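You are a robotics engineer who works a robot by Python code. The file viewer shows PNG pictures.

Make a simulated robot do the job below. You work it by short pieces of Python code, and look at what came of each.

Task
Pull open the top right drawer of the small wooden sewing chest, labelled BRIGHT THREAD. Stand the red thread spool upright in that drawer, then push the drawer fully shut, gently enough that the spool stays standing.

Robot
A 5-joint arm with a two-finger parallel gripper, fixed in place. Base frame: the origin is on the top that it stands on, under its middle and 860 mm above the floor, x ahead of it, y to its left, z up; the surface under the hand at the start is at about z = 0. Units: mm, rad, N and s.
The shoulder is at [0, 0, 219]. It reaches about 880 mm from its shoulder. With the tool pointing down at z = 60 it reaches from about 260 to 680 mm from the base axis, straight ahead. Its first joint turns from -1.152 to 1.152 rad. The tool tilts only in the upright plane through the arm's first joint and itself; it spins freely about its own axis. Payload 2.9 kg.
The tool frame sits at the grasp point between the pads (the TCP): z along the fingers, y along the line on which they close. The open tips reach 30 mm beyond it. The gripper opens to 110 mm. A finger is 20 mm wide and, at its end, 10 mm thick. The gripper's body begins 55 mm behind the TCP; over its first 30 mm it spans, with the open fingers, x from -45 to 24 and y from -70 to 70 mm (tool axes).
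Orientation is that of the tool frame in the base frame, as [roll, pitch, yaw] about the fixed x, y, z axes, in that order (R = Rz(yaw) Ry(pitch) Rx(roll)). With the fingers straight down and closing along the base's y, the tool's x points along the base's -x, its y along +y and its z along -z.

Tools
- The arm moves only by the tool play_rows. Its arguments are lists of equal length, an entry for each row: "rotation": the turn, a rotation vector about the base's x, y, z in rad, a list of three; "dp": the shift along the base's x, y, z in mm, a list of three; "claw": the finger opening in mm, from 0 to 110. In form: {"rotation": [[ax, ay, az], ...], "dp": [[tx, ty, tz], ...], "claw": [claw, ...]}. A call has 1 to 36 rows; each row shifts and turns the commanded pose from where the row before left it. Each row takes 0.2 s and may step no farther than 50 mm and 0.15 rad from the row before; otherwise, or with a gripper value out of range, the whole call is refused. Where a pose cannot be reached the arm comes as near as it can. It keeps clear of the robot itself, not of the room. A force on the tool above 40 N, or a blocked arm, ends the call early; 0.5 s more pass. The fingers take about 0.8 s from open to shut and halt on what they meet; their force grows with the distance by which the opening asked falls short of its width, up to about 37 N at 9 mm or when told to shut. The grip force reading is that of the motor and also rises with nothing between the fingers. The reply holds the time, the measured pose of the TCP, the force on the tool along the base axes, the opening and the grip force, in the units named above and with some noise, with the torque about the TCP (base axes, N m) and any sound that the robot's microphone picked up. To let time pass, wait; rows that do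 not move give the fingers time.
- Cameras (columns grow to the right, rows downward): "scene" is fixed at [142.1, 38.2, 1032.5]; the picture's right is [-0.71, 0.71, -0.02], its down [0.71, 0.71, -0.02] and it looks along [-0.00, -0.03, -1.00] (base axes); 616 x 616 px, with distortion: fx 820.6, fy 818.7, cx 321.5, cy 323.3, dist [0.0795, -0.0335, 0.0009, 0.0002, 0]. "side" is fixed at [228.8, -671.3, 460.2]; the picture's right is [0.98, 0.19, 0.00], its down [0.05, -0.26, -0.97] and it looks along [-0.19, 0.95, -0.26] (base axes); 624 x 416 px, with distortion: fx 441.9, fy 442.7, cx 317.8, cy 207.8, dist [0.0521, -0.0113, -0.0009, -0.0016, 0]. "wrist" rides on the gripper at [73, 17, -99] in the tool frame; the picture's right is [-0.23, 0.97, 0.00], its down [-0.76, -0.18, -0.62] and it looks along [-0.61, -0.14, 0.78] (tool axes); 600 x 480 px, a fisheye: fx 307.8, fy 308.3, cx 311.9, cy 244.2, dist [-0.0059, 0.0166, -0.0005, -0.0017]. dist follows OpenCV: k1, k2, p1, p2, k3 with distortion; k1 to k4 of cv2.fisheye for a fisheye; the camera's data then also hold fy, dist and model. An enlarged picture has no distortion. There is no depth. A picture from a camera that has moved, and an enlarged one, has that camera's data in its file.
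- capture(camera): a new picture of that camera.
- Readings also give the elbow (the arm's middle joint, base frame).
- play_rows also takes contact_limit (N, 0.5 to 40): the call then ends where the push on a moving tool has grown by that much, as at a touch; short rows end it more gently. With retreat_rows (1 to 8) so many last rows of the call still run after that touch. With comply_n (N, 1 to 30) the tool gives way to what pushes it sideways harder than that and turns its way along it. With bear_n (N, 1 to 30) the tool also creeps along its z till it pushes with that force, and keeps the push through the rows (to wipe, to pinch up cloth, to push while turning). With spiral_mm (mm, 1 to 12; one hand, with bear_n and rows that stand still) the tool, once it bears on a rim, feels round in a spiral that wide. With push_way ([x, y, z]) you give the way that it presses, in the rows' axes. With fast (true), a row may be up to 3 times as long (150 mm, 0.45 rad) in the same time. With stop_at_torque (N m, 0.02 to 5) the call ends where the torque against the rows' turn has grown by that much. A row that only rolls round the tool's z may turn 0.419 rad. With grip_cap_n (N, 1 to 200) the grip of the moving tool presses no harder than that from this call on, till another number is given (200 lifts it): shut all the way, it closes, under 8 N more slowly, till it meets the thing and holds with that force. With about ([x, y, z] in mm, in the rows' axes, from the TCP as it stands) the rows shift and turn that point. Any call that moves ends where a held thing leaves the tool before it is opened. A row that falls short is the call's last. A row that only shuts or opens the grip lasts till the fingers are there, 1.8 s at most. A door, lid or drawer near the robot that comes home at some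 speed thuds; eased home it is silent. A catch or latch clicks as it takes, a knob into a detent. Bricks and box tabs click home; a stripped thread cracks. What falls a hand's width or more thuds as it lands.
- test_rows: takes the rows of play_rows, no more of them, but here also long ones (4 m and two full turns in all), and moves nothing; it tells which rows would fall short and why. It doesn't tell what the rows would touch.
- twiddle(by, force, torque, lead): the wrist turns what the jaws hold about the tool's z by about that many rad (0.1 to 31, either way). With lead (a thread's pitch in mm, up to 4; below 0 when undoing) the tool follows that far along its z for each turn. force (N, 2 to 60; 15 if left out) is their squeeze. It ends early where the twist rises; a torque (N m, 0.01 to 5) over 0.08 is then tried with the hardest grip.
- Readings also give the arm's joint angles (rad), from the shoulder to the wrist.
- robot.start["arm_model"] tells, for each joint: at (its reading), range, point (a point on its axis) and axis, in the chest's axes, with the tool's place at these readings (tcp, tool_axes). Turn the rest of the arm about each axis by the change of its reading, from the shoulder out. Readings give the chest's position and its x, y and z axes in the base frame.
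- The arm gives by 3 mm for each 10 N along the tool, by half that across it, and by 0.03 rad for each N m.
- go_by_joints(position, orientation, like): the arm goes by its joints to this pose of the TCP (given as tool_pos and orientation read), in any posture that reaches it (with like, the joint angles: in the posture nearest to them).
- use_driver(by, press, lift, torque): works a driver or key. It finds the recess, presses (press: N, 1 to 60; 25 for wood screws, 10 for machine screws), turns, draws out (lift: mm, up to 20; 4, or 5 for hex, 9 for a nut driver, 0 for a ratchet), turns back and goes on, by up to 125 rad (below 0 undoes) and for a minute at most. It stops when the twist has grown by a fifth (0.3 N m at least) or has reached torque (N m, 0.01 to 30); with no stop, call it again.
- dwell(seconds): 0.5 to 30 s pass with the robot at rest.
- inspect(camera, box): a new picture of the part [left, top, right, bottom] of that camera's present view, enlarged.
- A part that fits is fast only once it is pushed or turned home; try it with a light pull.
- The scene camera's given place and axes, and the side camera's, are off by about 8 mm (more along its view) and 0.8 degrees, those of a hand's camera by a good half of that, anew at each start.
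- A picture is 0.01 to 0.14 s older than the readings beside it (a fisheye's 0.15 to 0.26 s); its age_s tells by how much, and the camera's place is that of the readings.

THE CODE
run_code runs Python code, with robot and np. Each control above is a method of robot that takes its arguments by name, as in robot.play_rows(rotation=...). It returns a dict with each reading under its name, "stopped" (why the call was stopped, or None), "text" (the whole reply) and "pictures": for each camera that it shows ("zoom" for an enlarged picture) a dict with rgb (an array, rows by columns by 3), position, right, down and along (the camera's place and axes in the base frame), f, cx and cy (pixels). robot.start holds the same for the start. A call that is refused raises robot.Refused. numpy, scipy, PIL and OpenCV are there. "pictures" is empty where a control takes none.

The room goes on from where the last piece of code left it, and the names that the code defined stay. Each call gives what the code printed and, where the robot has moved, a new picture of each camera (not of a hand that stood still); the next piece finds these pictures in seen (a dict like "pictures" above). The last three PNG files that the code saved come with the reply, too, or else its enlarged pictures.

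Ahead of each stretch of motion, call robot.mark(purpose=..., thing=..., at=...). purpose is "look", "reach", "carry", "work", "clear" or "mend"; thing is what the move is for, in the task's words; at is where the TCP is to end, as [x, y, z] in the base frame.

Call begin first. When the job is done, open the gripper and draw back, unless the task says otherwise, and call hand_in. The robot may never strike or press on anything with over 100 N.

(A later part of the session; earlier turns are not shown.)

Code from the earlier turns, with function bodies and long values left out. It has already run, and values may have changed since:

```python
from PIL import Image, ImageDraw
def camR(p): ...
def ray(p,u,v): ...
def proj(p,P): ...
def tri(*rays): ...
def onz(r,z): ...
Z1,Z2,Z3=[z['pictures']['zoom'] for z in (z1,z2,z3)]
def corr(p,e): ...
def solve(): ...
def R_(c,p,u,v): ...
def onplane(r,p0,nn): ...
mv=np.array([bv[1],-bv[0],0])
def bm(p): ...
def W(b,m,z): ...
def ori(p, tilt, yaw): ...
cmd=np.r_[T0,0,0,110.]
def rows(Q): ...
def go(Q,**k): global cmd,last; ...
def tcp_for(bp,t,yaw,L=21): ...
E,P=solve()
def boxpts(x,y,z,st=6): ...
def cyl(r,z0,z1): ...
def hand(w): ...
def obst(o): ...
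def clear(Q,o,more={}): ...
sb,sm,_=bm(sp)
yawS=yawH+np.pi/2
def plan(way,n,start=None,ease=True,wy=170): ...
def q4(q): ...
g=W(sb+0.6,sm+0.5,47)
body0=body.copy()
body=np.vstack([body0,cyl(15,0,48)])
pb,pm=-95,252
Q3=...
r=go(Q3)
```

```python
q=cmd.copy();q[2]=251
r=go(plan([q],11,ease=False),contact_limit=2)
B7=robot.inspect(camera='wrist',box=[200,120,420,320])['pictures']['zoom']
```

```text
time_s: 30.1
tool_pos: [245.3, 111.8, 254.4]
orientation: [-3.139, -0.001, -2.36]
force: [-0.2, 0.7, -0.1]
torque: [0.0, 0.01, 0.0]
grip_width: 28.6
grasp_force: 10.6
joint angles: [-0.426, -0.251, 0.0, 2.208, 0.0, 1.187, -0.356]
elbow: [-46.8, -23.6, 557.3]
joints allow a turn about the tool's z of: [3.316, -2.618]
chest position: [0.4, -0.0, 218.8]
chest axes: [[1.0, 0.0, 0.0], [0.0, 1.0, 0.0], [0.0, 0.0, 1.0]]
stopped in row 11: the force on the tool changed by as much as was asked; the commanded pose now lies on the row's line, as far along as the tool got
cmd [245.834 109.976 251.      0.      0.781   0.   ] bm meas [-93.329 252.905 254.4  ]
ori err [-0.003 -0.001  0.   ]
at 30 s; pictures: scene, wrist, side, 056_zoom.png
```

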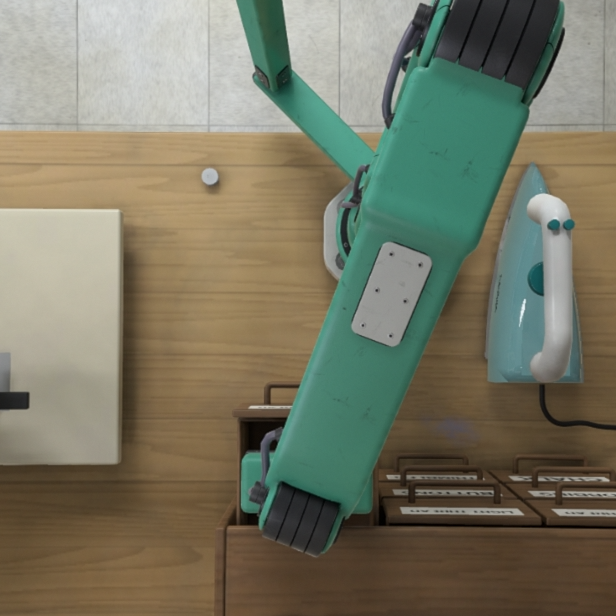

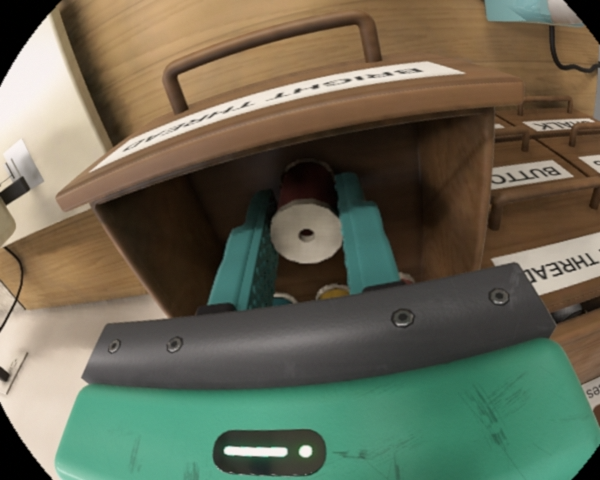

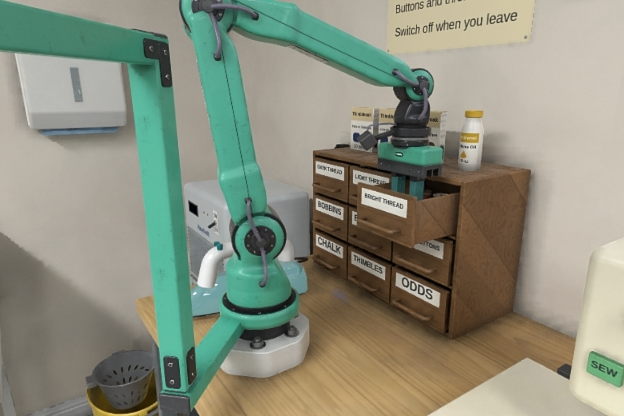

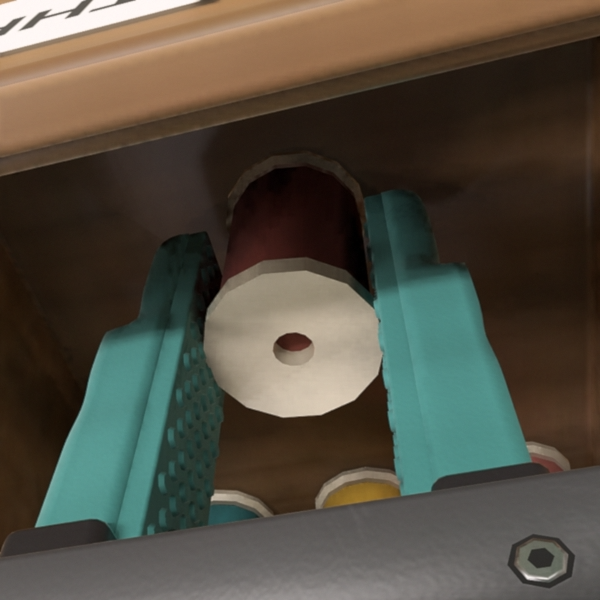

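```python
body=body0
cmd[2]=254.0
robot.mark(purpose='clear',thing='red thread spool',at=W(pb,pm,310).tolist())
q=cmd.copy();q[5]=46
r=go(np.array([cmd,q]))
B8=robot.inspect(camera='wrist',box=[200,120,420,320])['pictures']['zoom']
Q4=plan([np.r_[W(pb,pm,296),0,yawS,46],np.r_[W(pb,232,326),0,yawS,46],np.r_[W(pb,200,332),0,yawS,46],np.r_[W(pb,176,322),0,yawS,46],np.r_[W(pb,177,292),0,yawS,46]],13)
clear(Q4,97)
```

```text
time_s: 30.7
tool_pos: [245.3, 111.7, 254.3]
orientation: [-3.139, -0.001, -2.36]
force: [1.1, 0.3, 0.1]
mean force: [-0.31, 0.17, 0.23]
torque: [0.0, 0.0, 0.03]
grip_width: 45.6
grasp_force: 0.1
joint angles: [-0.426, -0.251, 0.0, 2.208, 0.0, 1.187, -0.356]
elbow: [-48.6, -21.7, 557.1]
joints allow a turn about the tool's z of: [3.316, -2.618]
chest position: [0.4, -0.0, 218.8]
chest axes: [[1.0, 0.0, 0.0], [0.0, 1.0, 0.0], [0.0, 0.0, 1.0]]
cmd [245.834 109.976 254.      0.      0.781  46.   ] bm meas [-93.4   252.835 254.3  ]
ori err [-0.003 -0.001  0.   ]
0 [-95. 252. 254.] [ 0.    0.78 46.  ] [('chest', np.float64(10.2)), ('floor', np.float64(17.0))]
1 [-95. 252. 257.] [ 0.    0.78 46.  ] [('chest', np.float64(13.5)), ('floor', np.float64(20.3))]
2 [-95. 252. 267.] [ 0.    0.78 46.  ] [('sideL', np.float64(23.0)), ('sideR', np.float64(23.0))]
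3 [-95. 252. 282.] [ 0.    0.78 46.  ] [('sideL', np.float64(23.4)), ('sideR', np.float64(23.4))]
4 [-95. 252. 297.] [ 0.    0.78 46.  ] [('sideL', np.float64(29.0)), ('sideR', np.float64(29.0))]
5 [-95. 246. 313.] [ 0.    0.78 46.  ] [('sideL', np.float64(29.8)), ('sideR', np.float64(29.8))]
6 [-95. 234. 325.] [ 0.    0.78 46.  ] [('front', np.float64(23.2)), ('inner', np.float64(25.7))]
7 [-95. 220. 330.] [ 0.    0.78 46.  ] [('front', np.float64(15.5)), ('inner', np.float64(23.8))]
8 [-95. 203. 332.] [ 0.    0.78 46.  ] [('front', np.float64(15.9)), ('inner', np.float64(25.9))]
9 [-95. 185. 329.] [ 0.    0.78 46.  ] [('front', np.float64(12.9)), ('inner', np.float64(24.1))]
10 [-95. 176. 320.] [ 0.    0.78 46.  ] [('front', np.float64(9.6)), ('inner', np.float64(21.9))]
11 [-95. 176. 307.] [ 0.    0.78 46.  ] [('front', np.float64(8.4)), ('inner', np.float64(16.4))]
12 [-95. 177. 296.] [ 0.    0.78 46.  ] [('front', np.float64(7.9)), ('inner', np.float64(15.9))]
13 [-95. 177. 292.] [ 0.    0.78 46.  ] [('front', np.float64(7.6)), ('inner', np.float64(15.6))]
at 31 s; pictures: scene, wrist, side, 059_zoom.png
```

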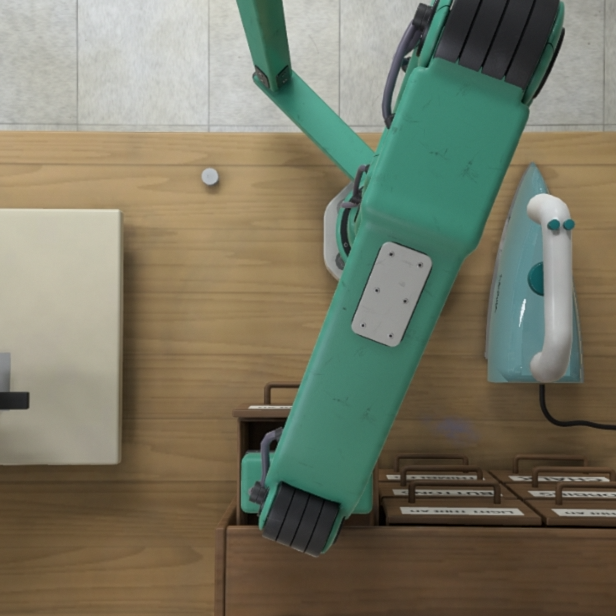

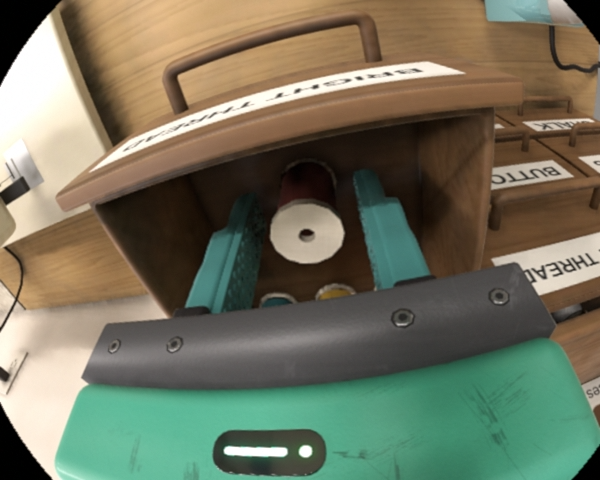

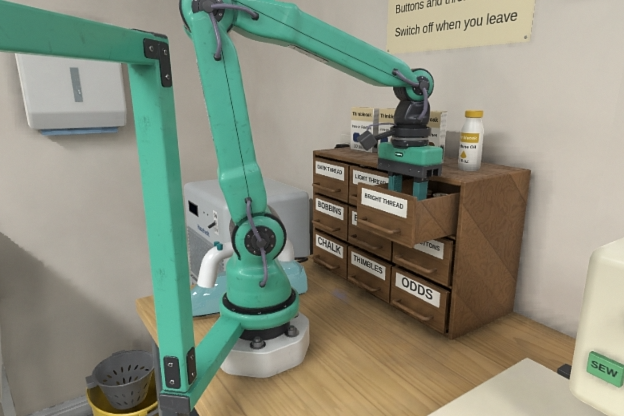

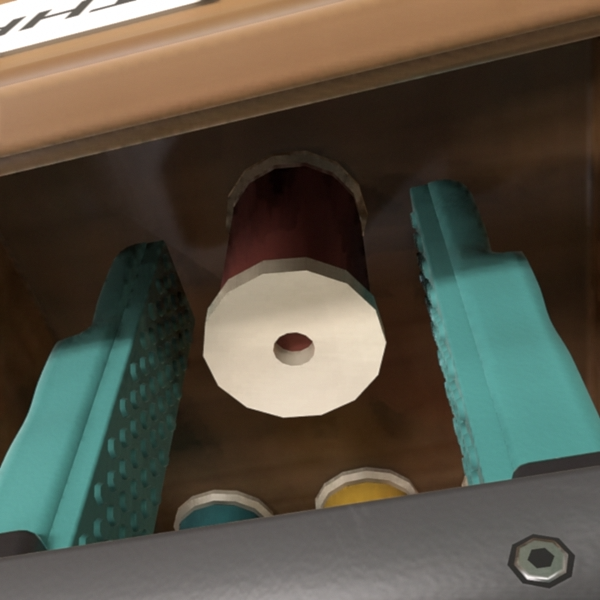

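```python
robot.mark(purpose='reach',thing='front of the BRIGHT THREAD drawer',at=Q4[-1,:3].tolist())
r=go(Q4)
C1=robot.inspect(camera='wrist',box=[200,130,440,330])['pictures']['zoom']
C2=robot.inspect(camera='side',box=[345,155,480,245])['pictures']['zoom']
print(proj(corr(C2,E['side']),W(-94,253,254)),proj(corr(C1,E['wrist']),W(-94,253,254)))
```

```text
time_s: 33.8
tool_pos: [191.4, 57.5, 292.0]
orientation: [-3.139, -0.001, -2.36]
force: [-0.5, 0.0, -0.1]
torque: [0.0, 0.0, 0.02]
grip_width: 45.6
grasp_force: 0.1
joint angles: [-0.291, -0.504, 0.0, 2.269, 0.0, 1.377, -0.49]
elbow: [-132.5, -41.6, 531.9]
joints allow a turn about the tool's z of: [3.491, -2.443]
chest position: [0.4, -0.0, 218.8]
chest axes: [[1.0, 0.0, 0.0], [0.0, 1.0, 0.0], [0.0, 0.0, 1.0]]
cmd [192.577  57.168 292.      0.      0.781  46.   ] bm meas [-93.936 176.398 292.   ]
ori err [-0.003 -0.001  0.   ]
[[285.097 214.133]] [[335.067 442.562]]
at 34 s; pictures: scene, wrist, side, 062_zoom.png, 063_zoom.png
```

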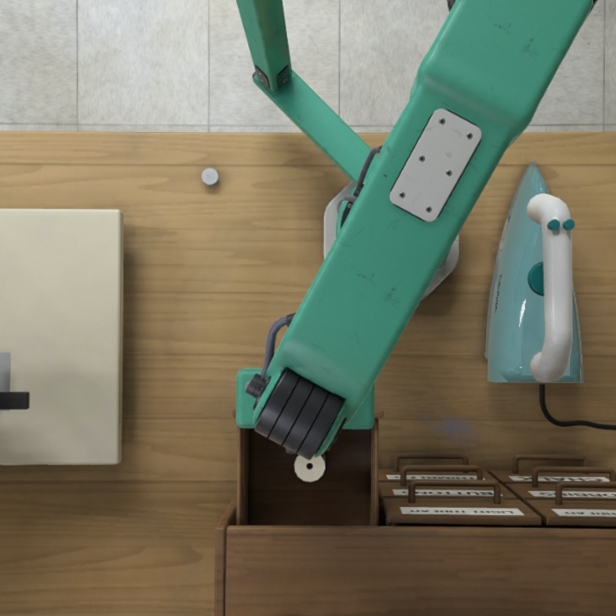

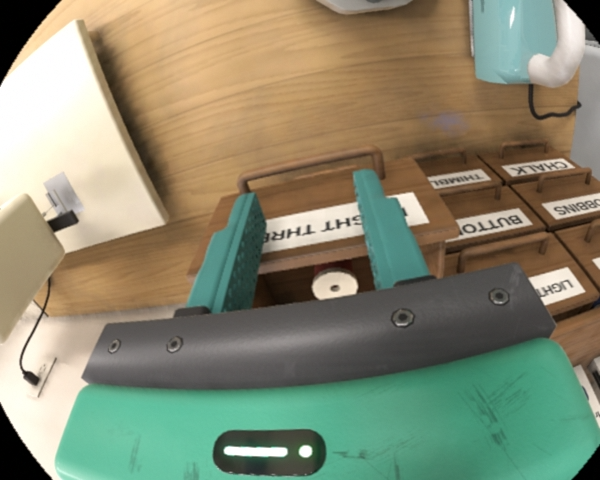

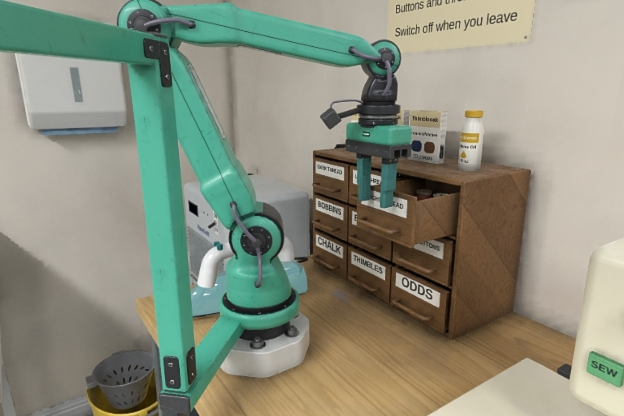

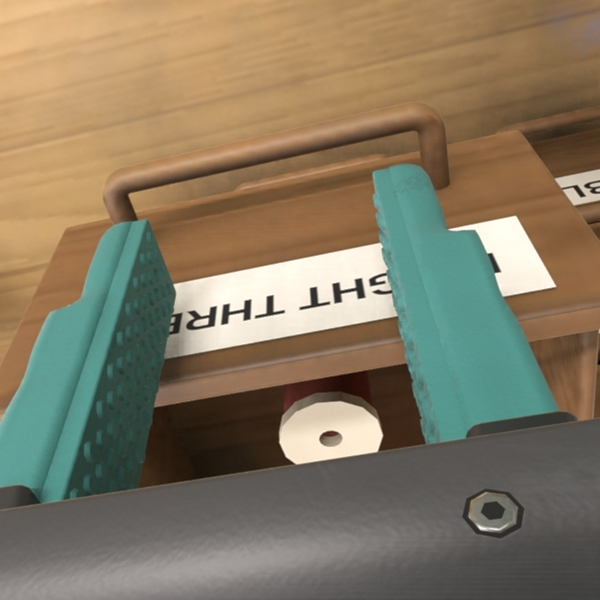

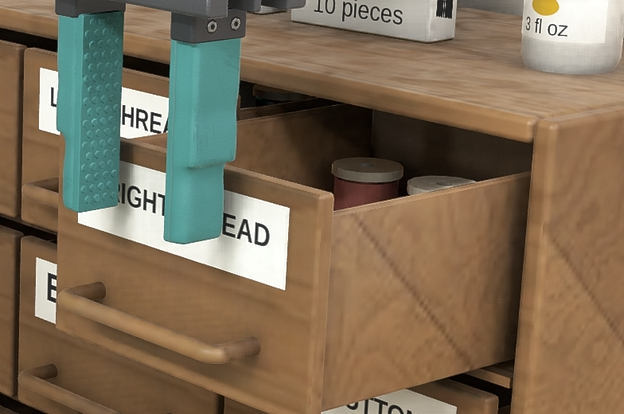

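```python
robot.mark(purpose='work',thing='push the BRIGHT THREAD drawer shut',at=W(pb,282,292).tolist())
st=np.r_[0,np.cumsum([2,2.5,2.5,2.5,3,4]+[4.6]*14+[4,3,2])]
Q5=np.array([np.r_[cmd[:3]+s*mv,0,yawS,46] for s in st])
r=go(Q5,contact_limit=12)
C3=robot.inspect(camera='wrist',box=[200,130,440,330])['pictures']['zoom']
C4=robot.inspect(camera='side',box=[370,155,490,235])['pictures']['zoom']
```

```text
time_s: 38.9
tool_pos: [256.5, 121.3, 292.1]
orientation: [-3.139, -0.001, -2.36]
force: [-0.4, 0.5, 0.3]
torque: [-0.01, 0.0, 0.03]
grip_width: 45.6
grasp_force: 0.0
joint angles: [-0.442, -0.237, 0.0, 2.08, 0.0, 1.3, -0.34]
elbow: [-48.5, -22.1, 556.9]
joints allow a turn about the tool's z of: [3.316, -2.618]
chest position: [0.4, -0.0, 218.8]
chest axes: [[1.0, 0.0, 0.0], [0.0, 1.0, 0.0], [0.0, 0.0, 1.0]]
cmd [256.414 120.468 292.      0.      0.781  46.   ] bm meas [-94.469 267.547 292.1  ]
ori err [-0.003 -0.001  0.   ]
at 39 s; pictures: scene, wrist, side, 066_zoom.png, 067_zoom.png
```

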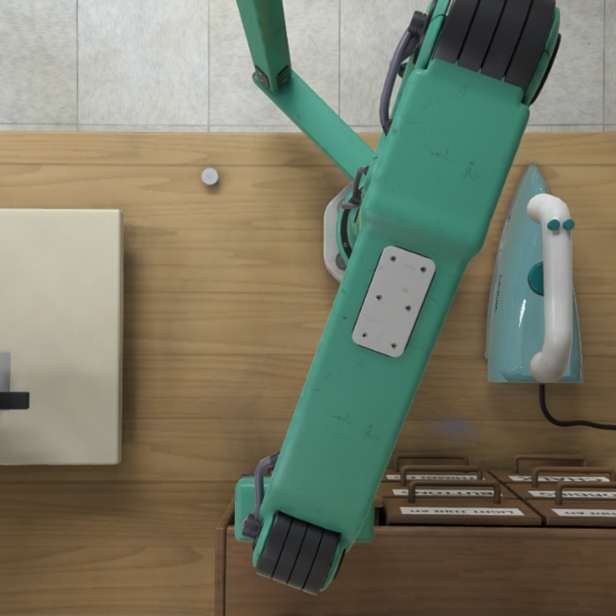

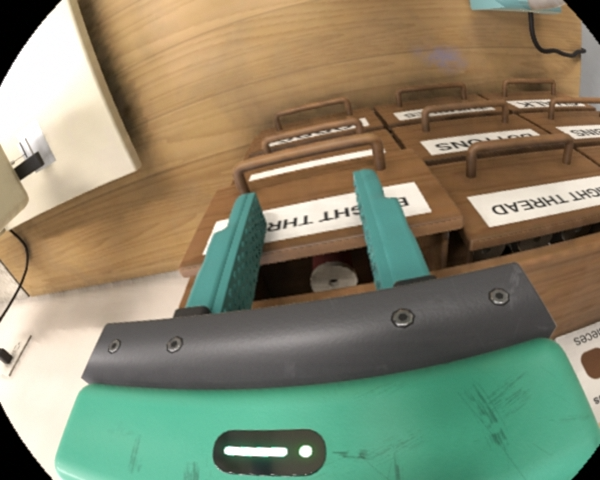

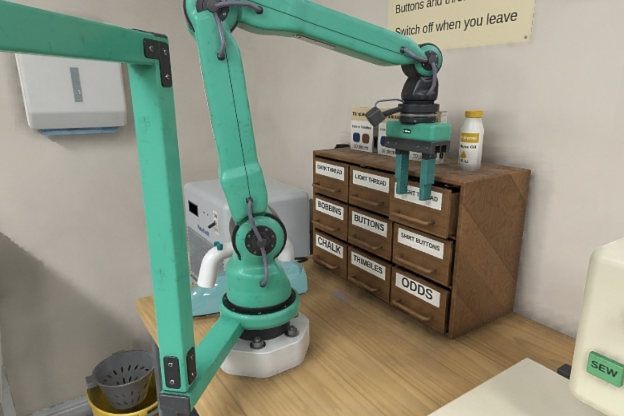

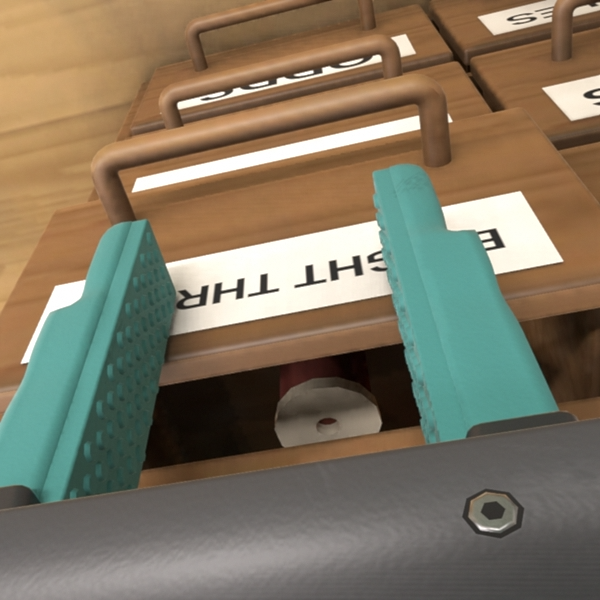

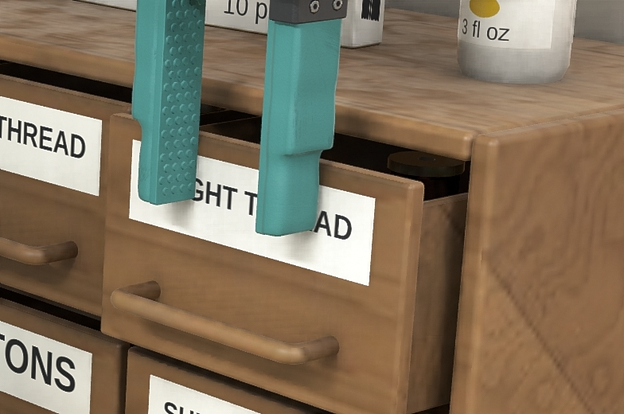

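```python
st=np.r_[0,np.cumsum([2,2,2,1.6,1.4,1.2]+[1]*9)]
Q6=np.array([np.r_[cmd[:3]+s*mv,0,yawS,46] for s in st])
r=go(Q6,contact_limit=4)
C5=robot.inspect(camera='wrist',box=[300,130,560,330])['pictures']['zoom']
C6=robot.inspect(camera='side',box=[385,170,475,240])['pictures']['zoom']
```

```text
time_s: 42.5
tool_pos: [267.1, 131.3, 292.9]
orientation: [-3.139, -0.001, -2.36]
force: [-0.4, -1.0, -0.1]
torque: [-0.03, 0.01, 0.0]
grip_width: 45.6
grasp_force: 0.0
joint angles: [-0.459, -0.194, 0.0, 2.042, 0.0, 1.295, -0.323]
elbow: [-34.9, -12.9, 557.3]
joints allow a turn about the tool's z of: [3.316, -2.618]
chest position: [0.4, -0.0, 218.8]
chest axes: [[1.0, 0.0, 0.0], [0.0, 1.0, 0.0], [0.0, 0.0, 1.0]]
stopped in row 15: the force on the tool changed by as much as was asked; the commanded pose now lies on the row's line, as far along as the tool got
cmd [270.048 133.987 292.      0.      0.781  46.   ] bm meas [-94.832 282.115 292.9  ]
ori err [-0.003 -0.001  0.   ]
at 42 s; pictures: scene, wrist, side, 070_zoom.png, 071_zoom.png
```

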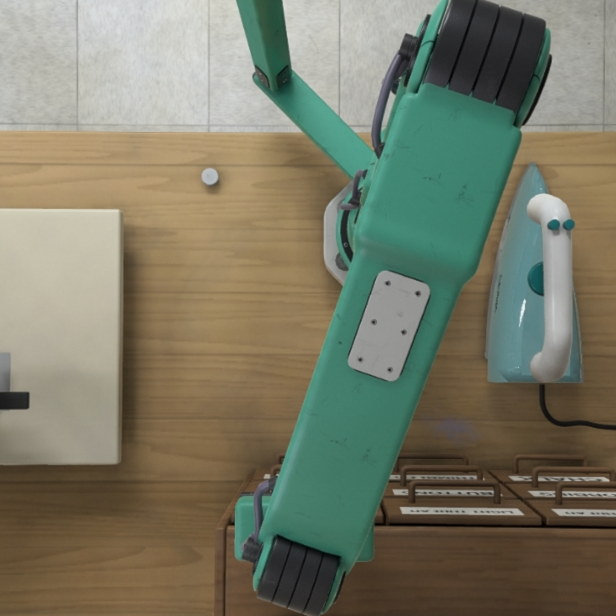

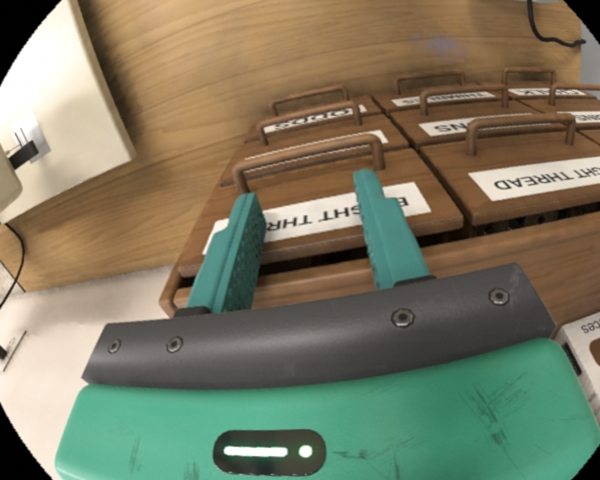

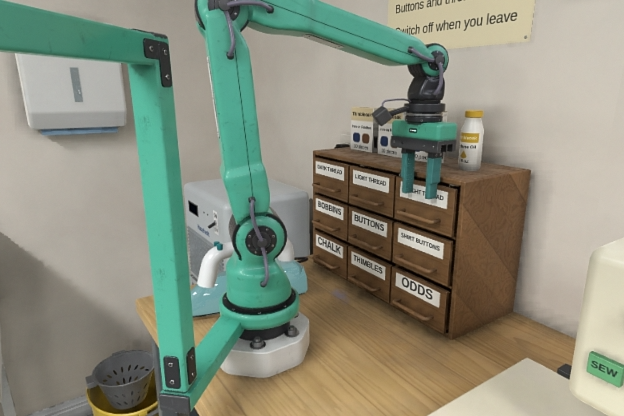

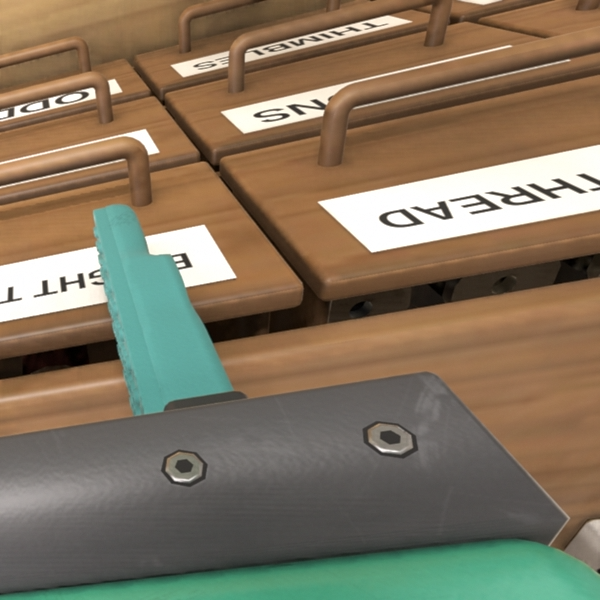

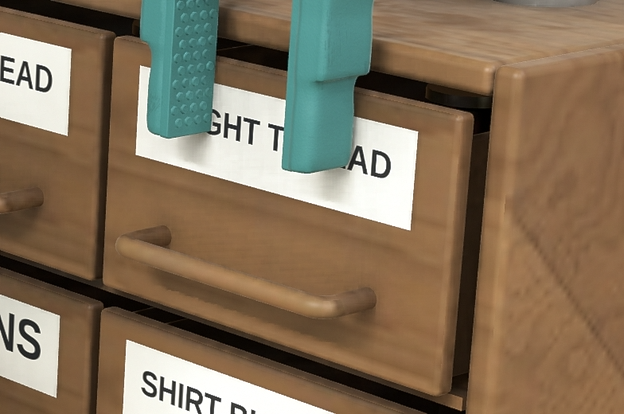

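```python
C7=robot.inspect(camera='wrist',box=[285,225,385,305])['pictures']['zoom']
Image.fromarray((255*(C7['rgb']/255.)**0.5).astype(np.uint8)).save('slit.png')
cmd[:3]=W(pb,282,292)
end=W(pb,205,365)
robot.mark(purpose='clear',thing='BRIGHT THREAD drawer',at=end.tolist())
r=go(plan([np.r_[W(pb,258,300),0,yawS,50],np.r_[end,0,yawS,110]],8))
C8=robot.inspect(camera='scene',box=[200,420,400,616])['pictures']['zoom']
C9=robot.inspect(camera='side',box=[290,130,540,350])['pictures']['zoom']
Image.fromarray(np.hstack([Z2['rgb'],C8['rgb']])).save('top_before_after.png')
Image.fromarray(np.hstack([Z1['rgb'],C9['rgb']])).save('side_before_after.png')
```

```text
time_s: 44.6
tool_pos: [212.7, 77.5, 366.1]
orientation: [-3.141, 0.003, -2.361]
force: [-1.0, 0.1, -0.8]
torque: [-0.05, -0.01, 0.04]
grip_width: 109.4
grasp_force: 0.0
joint angles: [-0.347, -0.426, 0.0, 2.005, 0.0, 1.557, -0.433]
elbow: [-106.0, -39.4, 542.2]
joints allow a turn about the tool's z of: [3.316, -2.443]
chest position: [0.4, -0.0, 218.8]
chest axes: [[1.0, 0.0, 0.0], [0.0, 1.0, 0.0], [0.0, 0.0, 1.0]]
cmd [212.459  76.883 365.      0.      0.781 110.   ] bm meas [-94.732 205.605 366.1  ]
ori err [ 0.002 -0.003 -0.001]
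at 45 s; pictures: scene, wrist, side, slit.png, top_before_after.png, side_before_after.png
```

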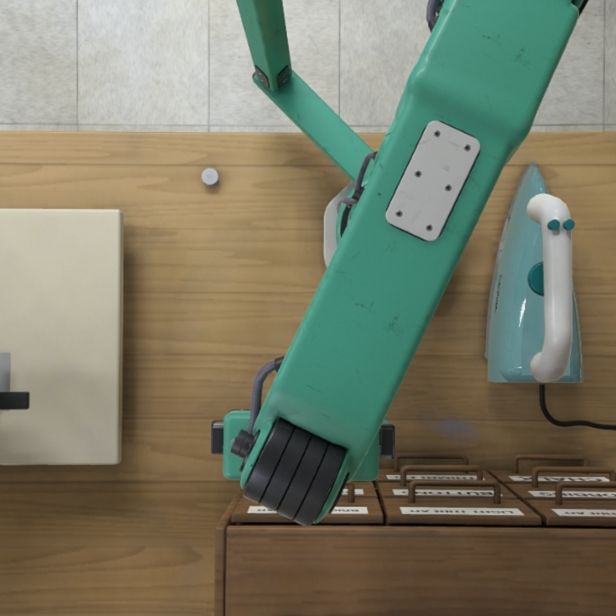

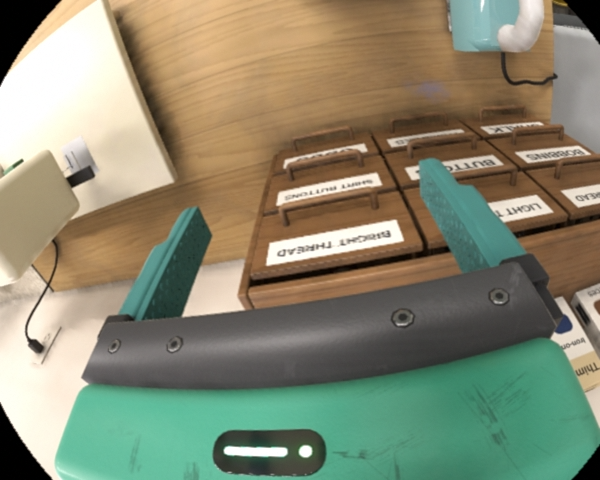

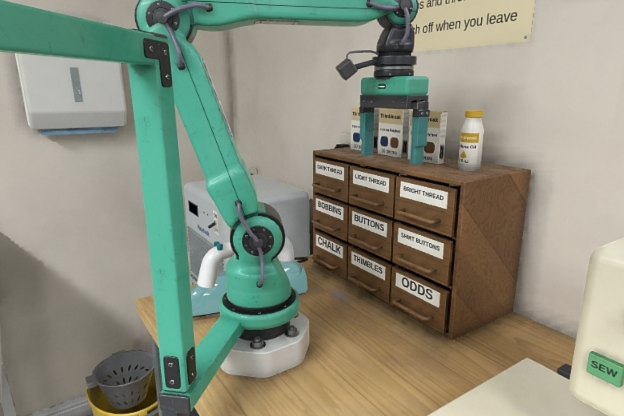

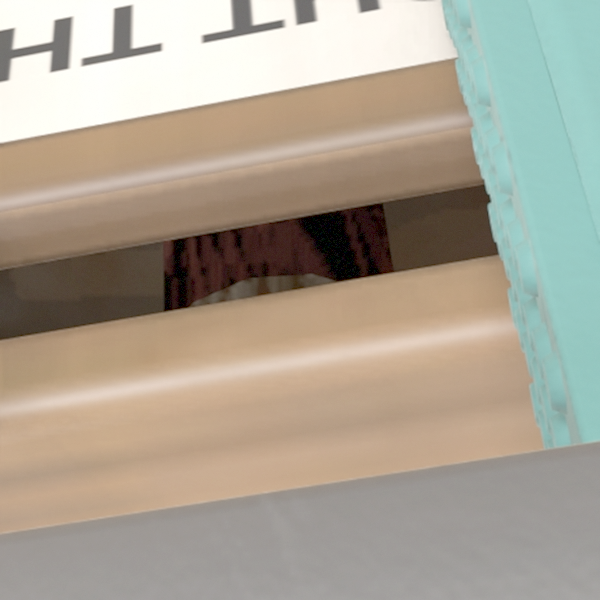

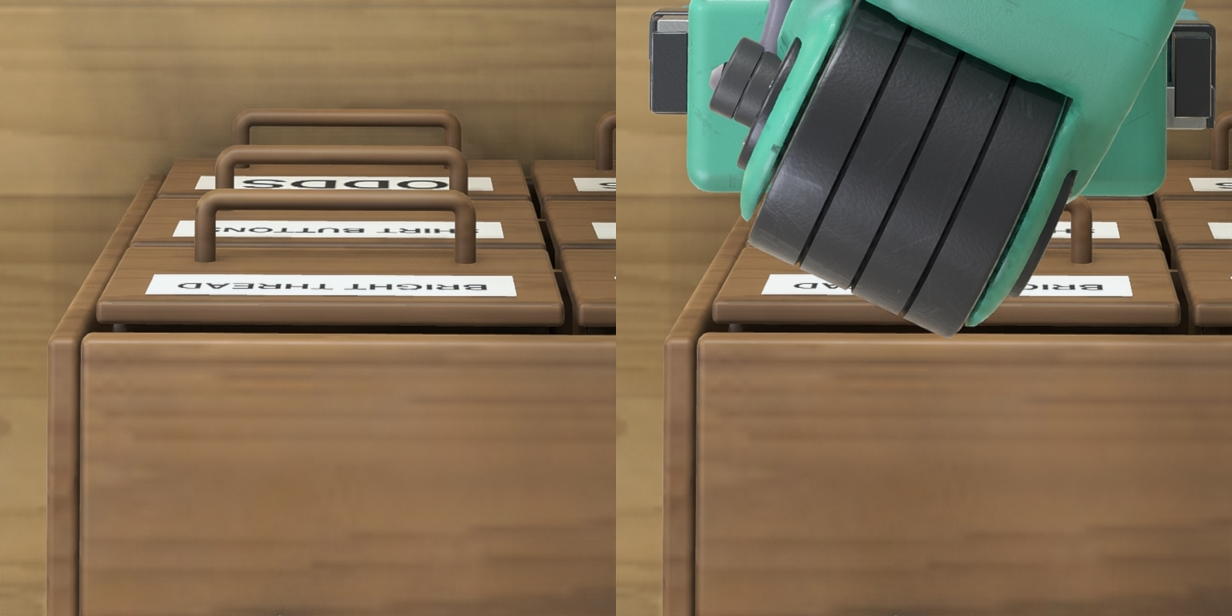

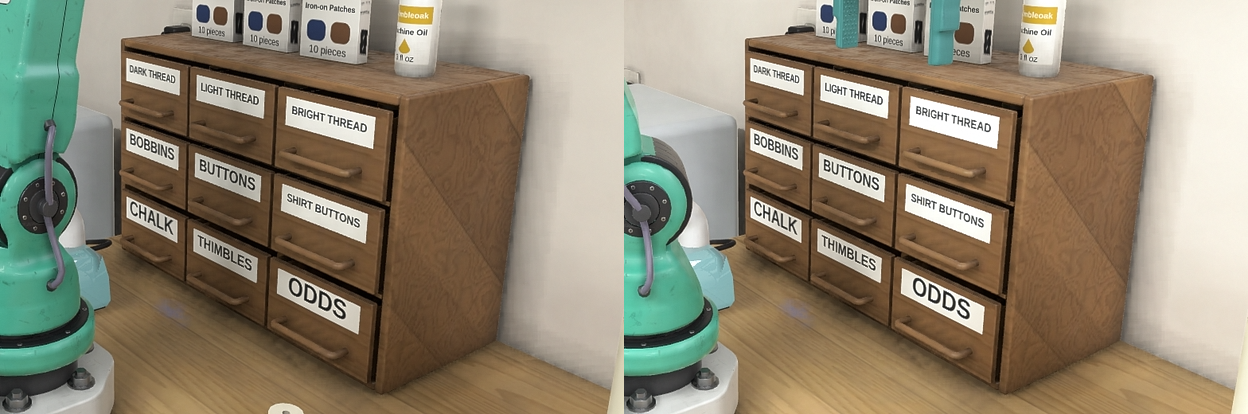

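Request:
hand_in()

```text
Handed in.
```

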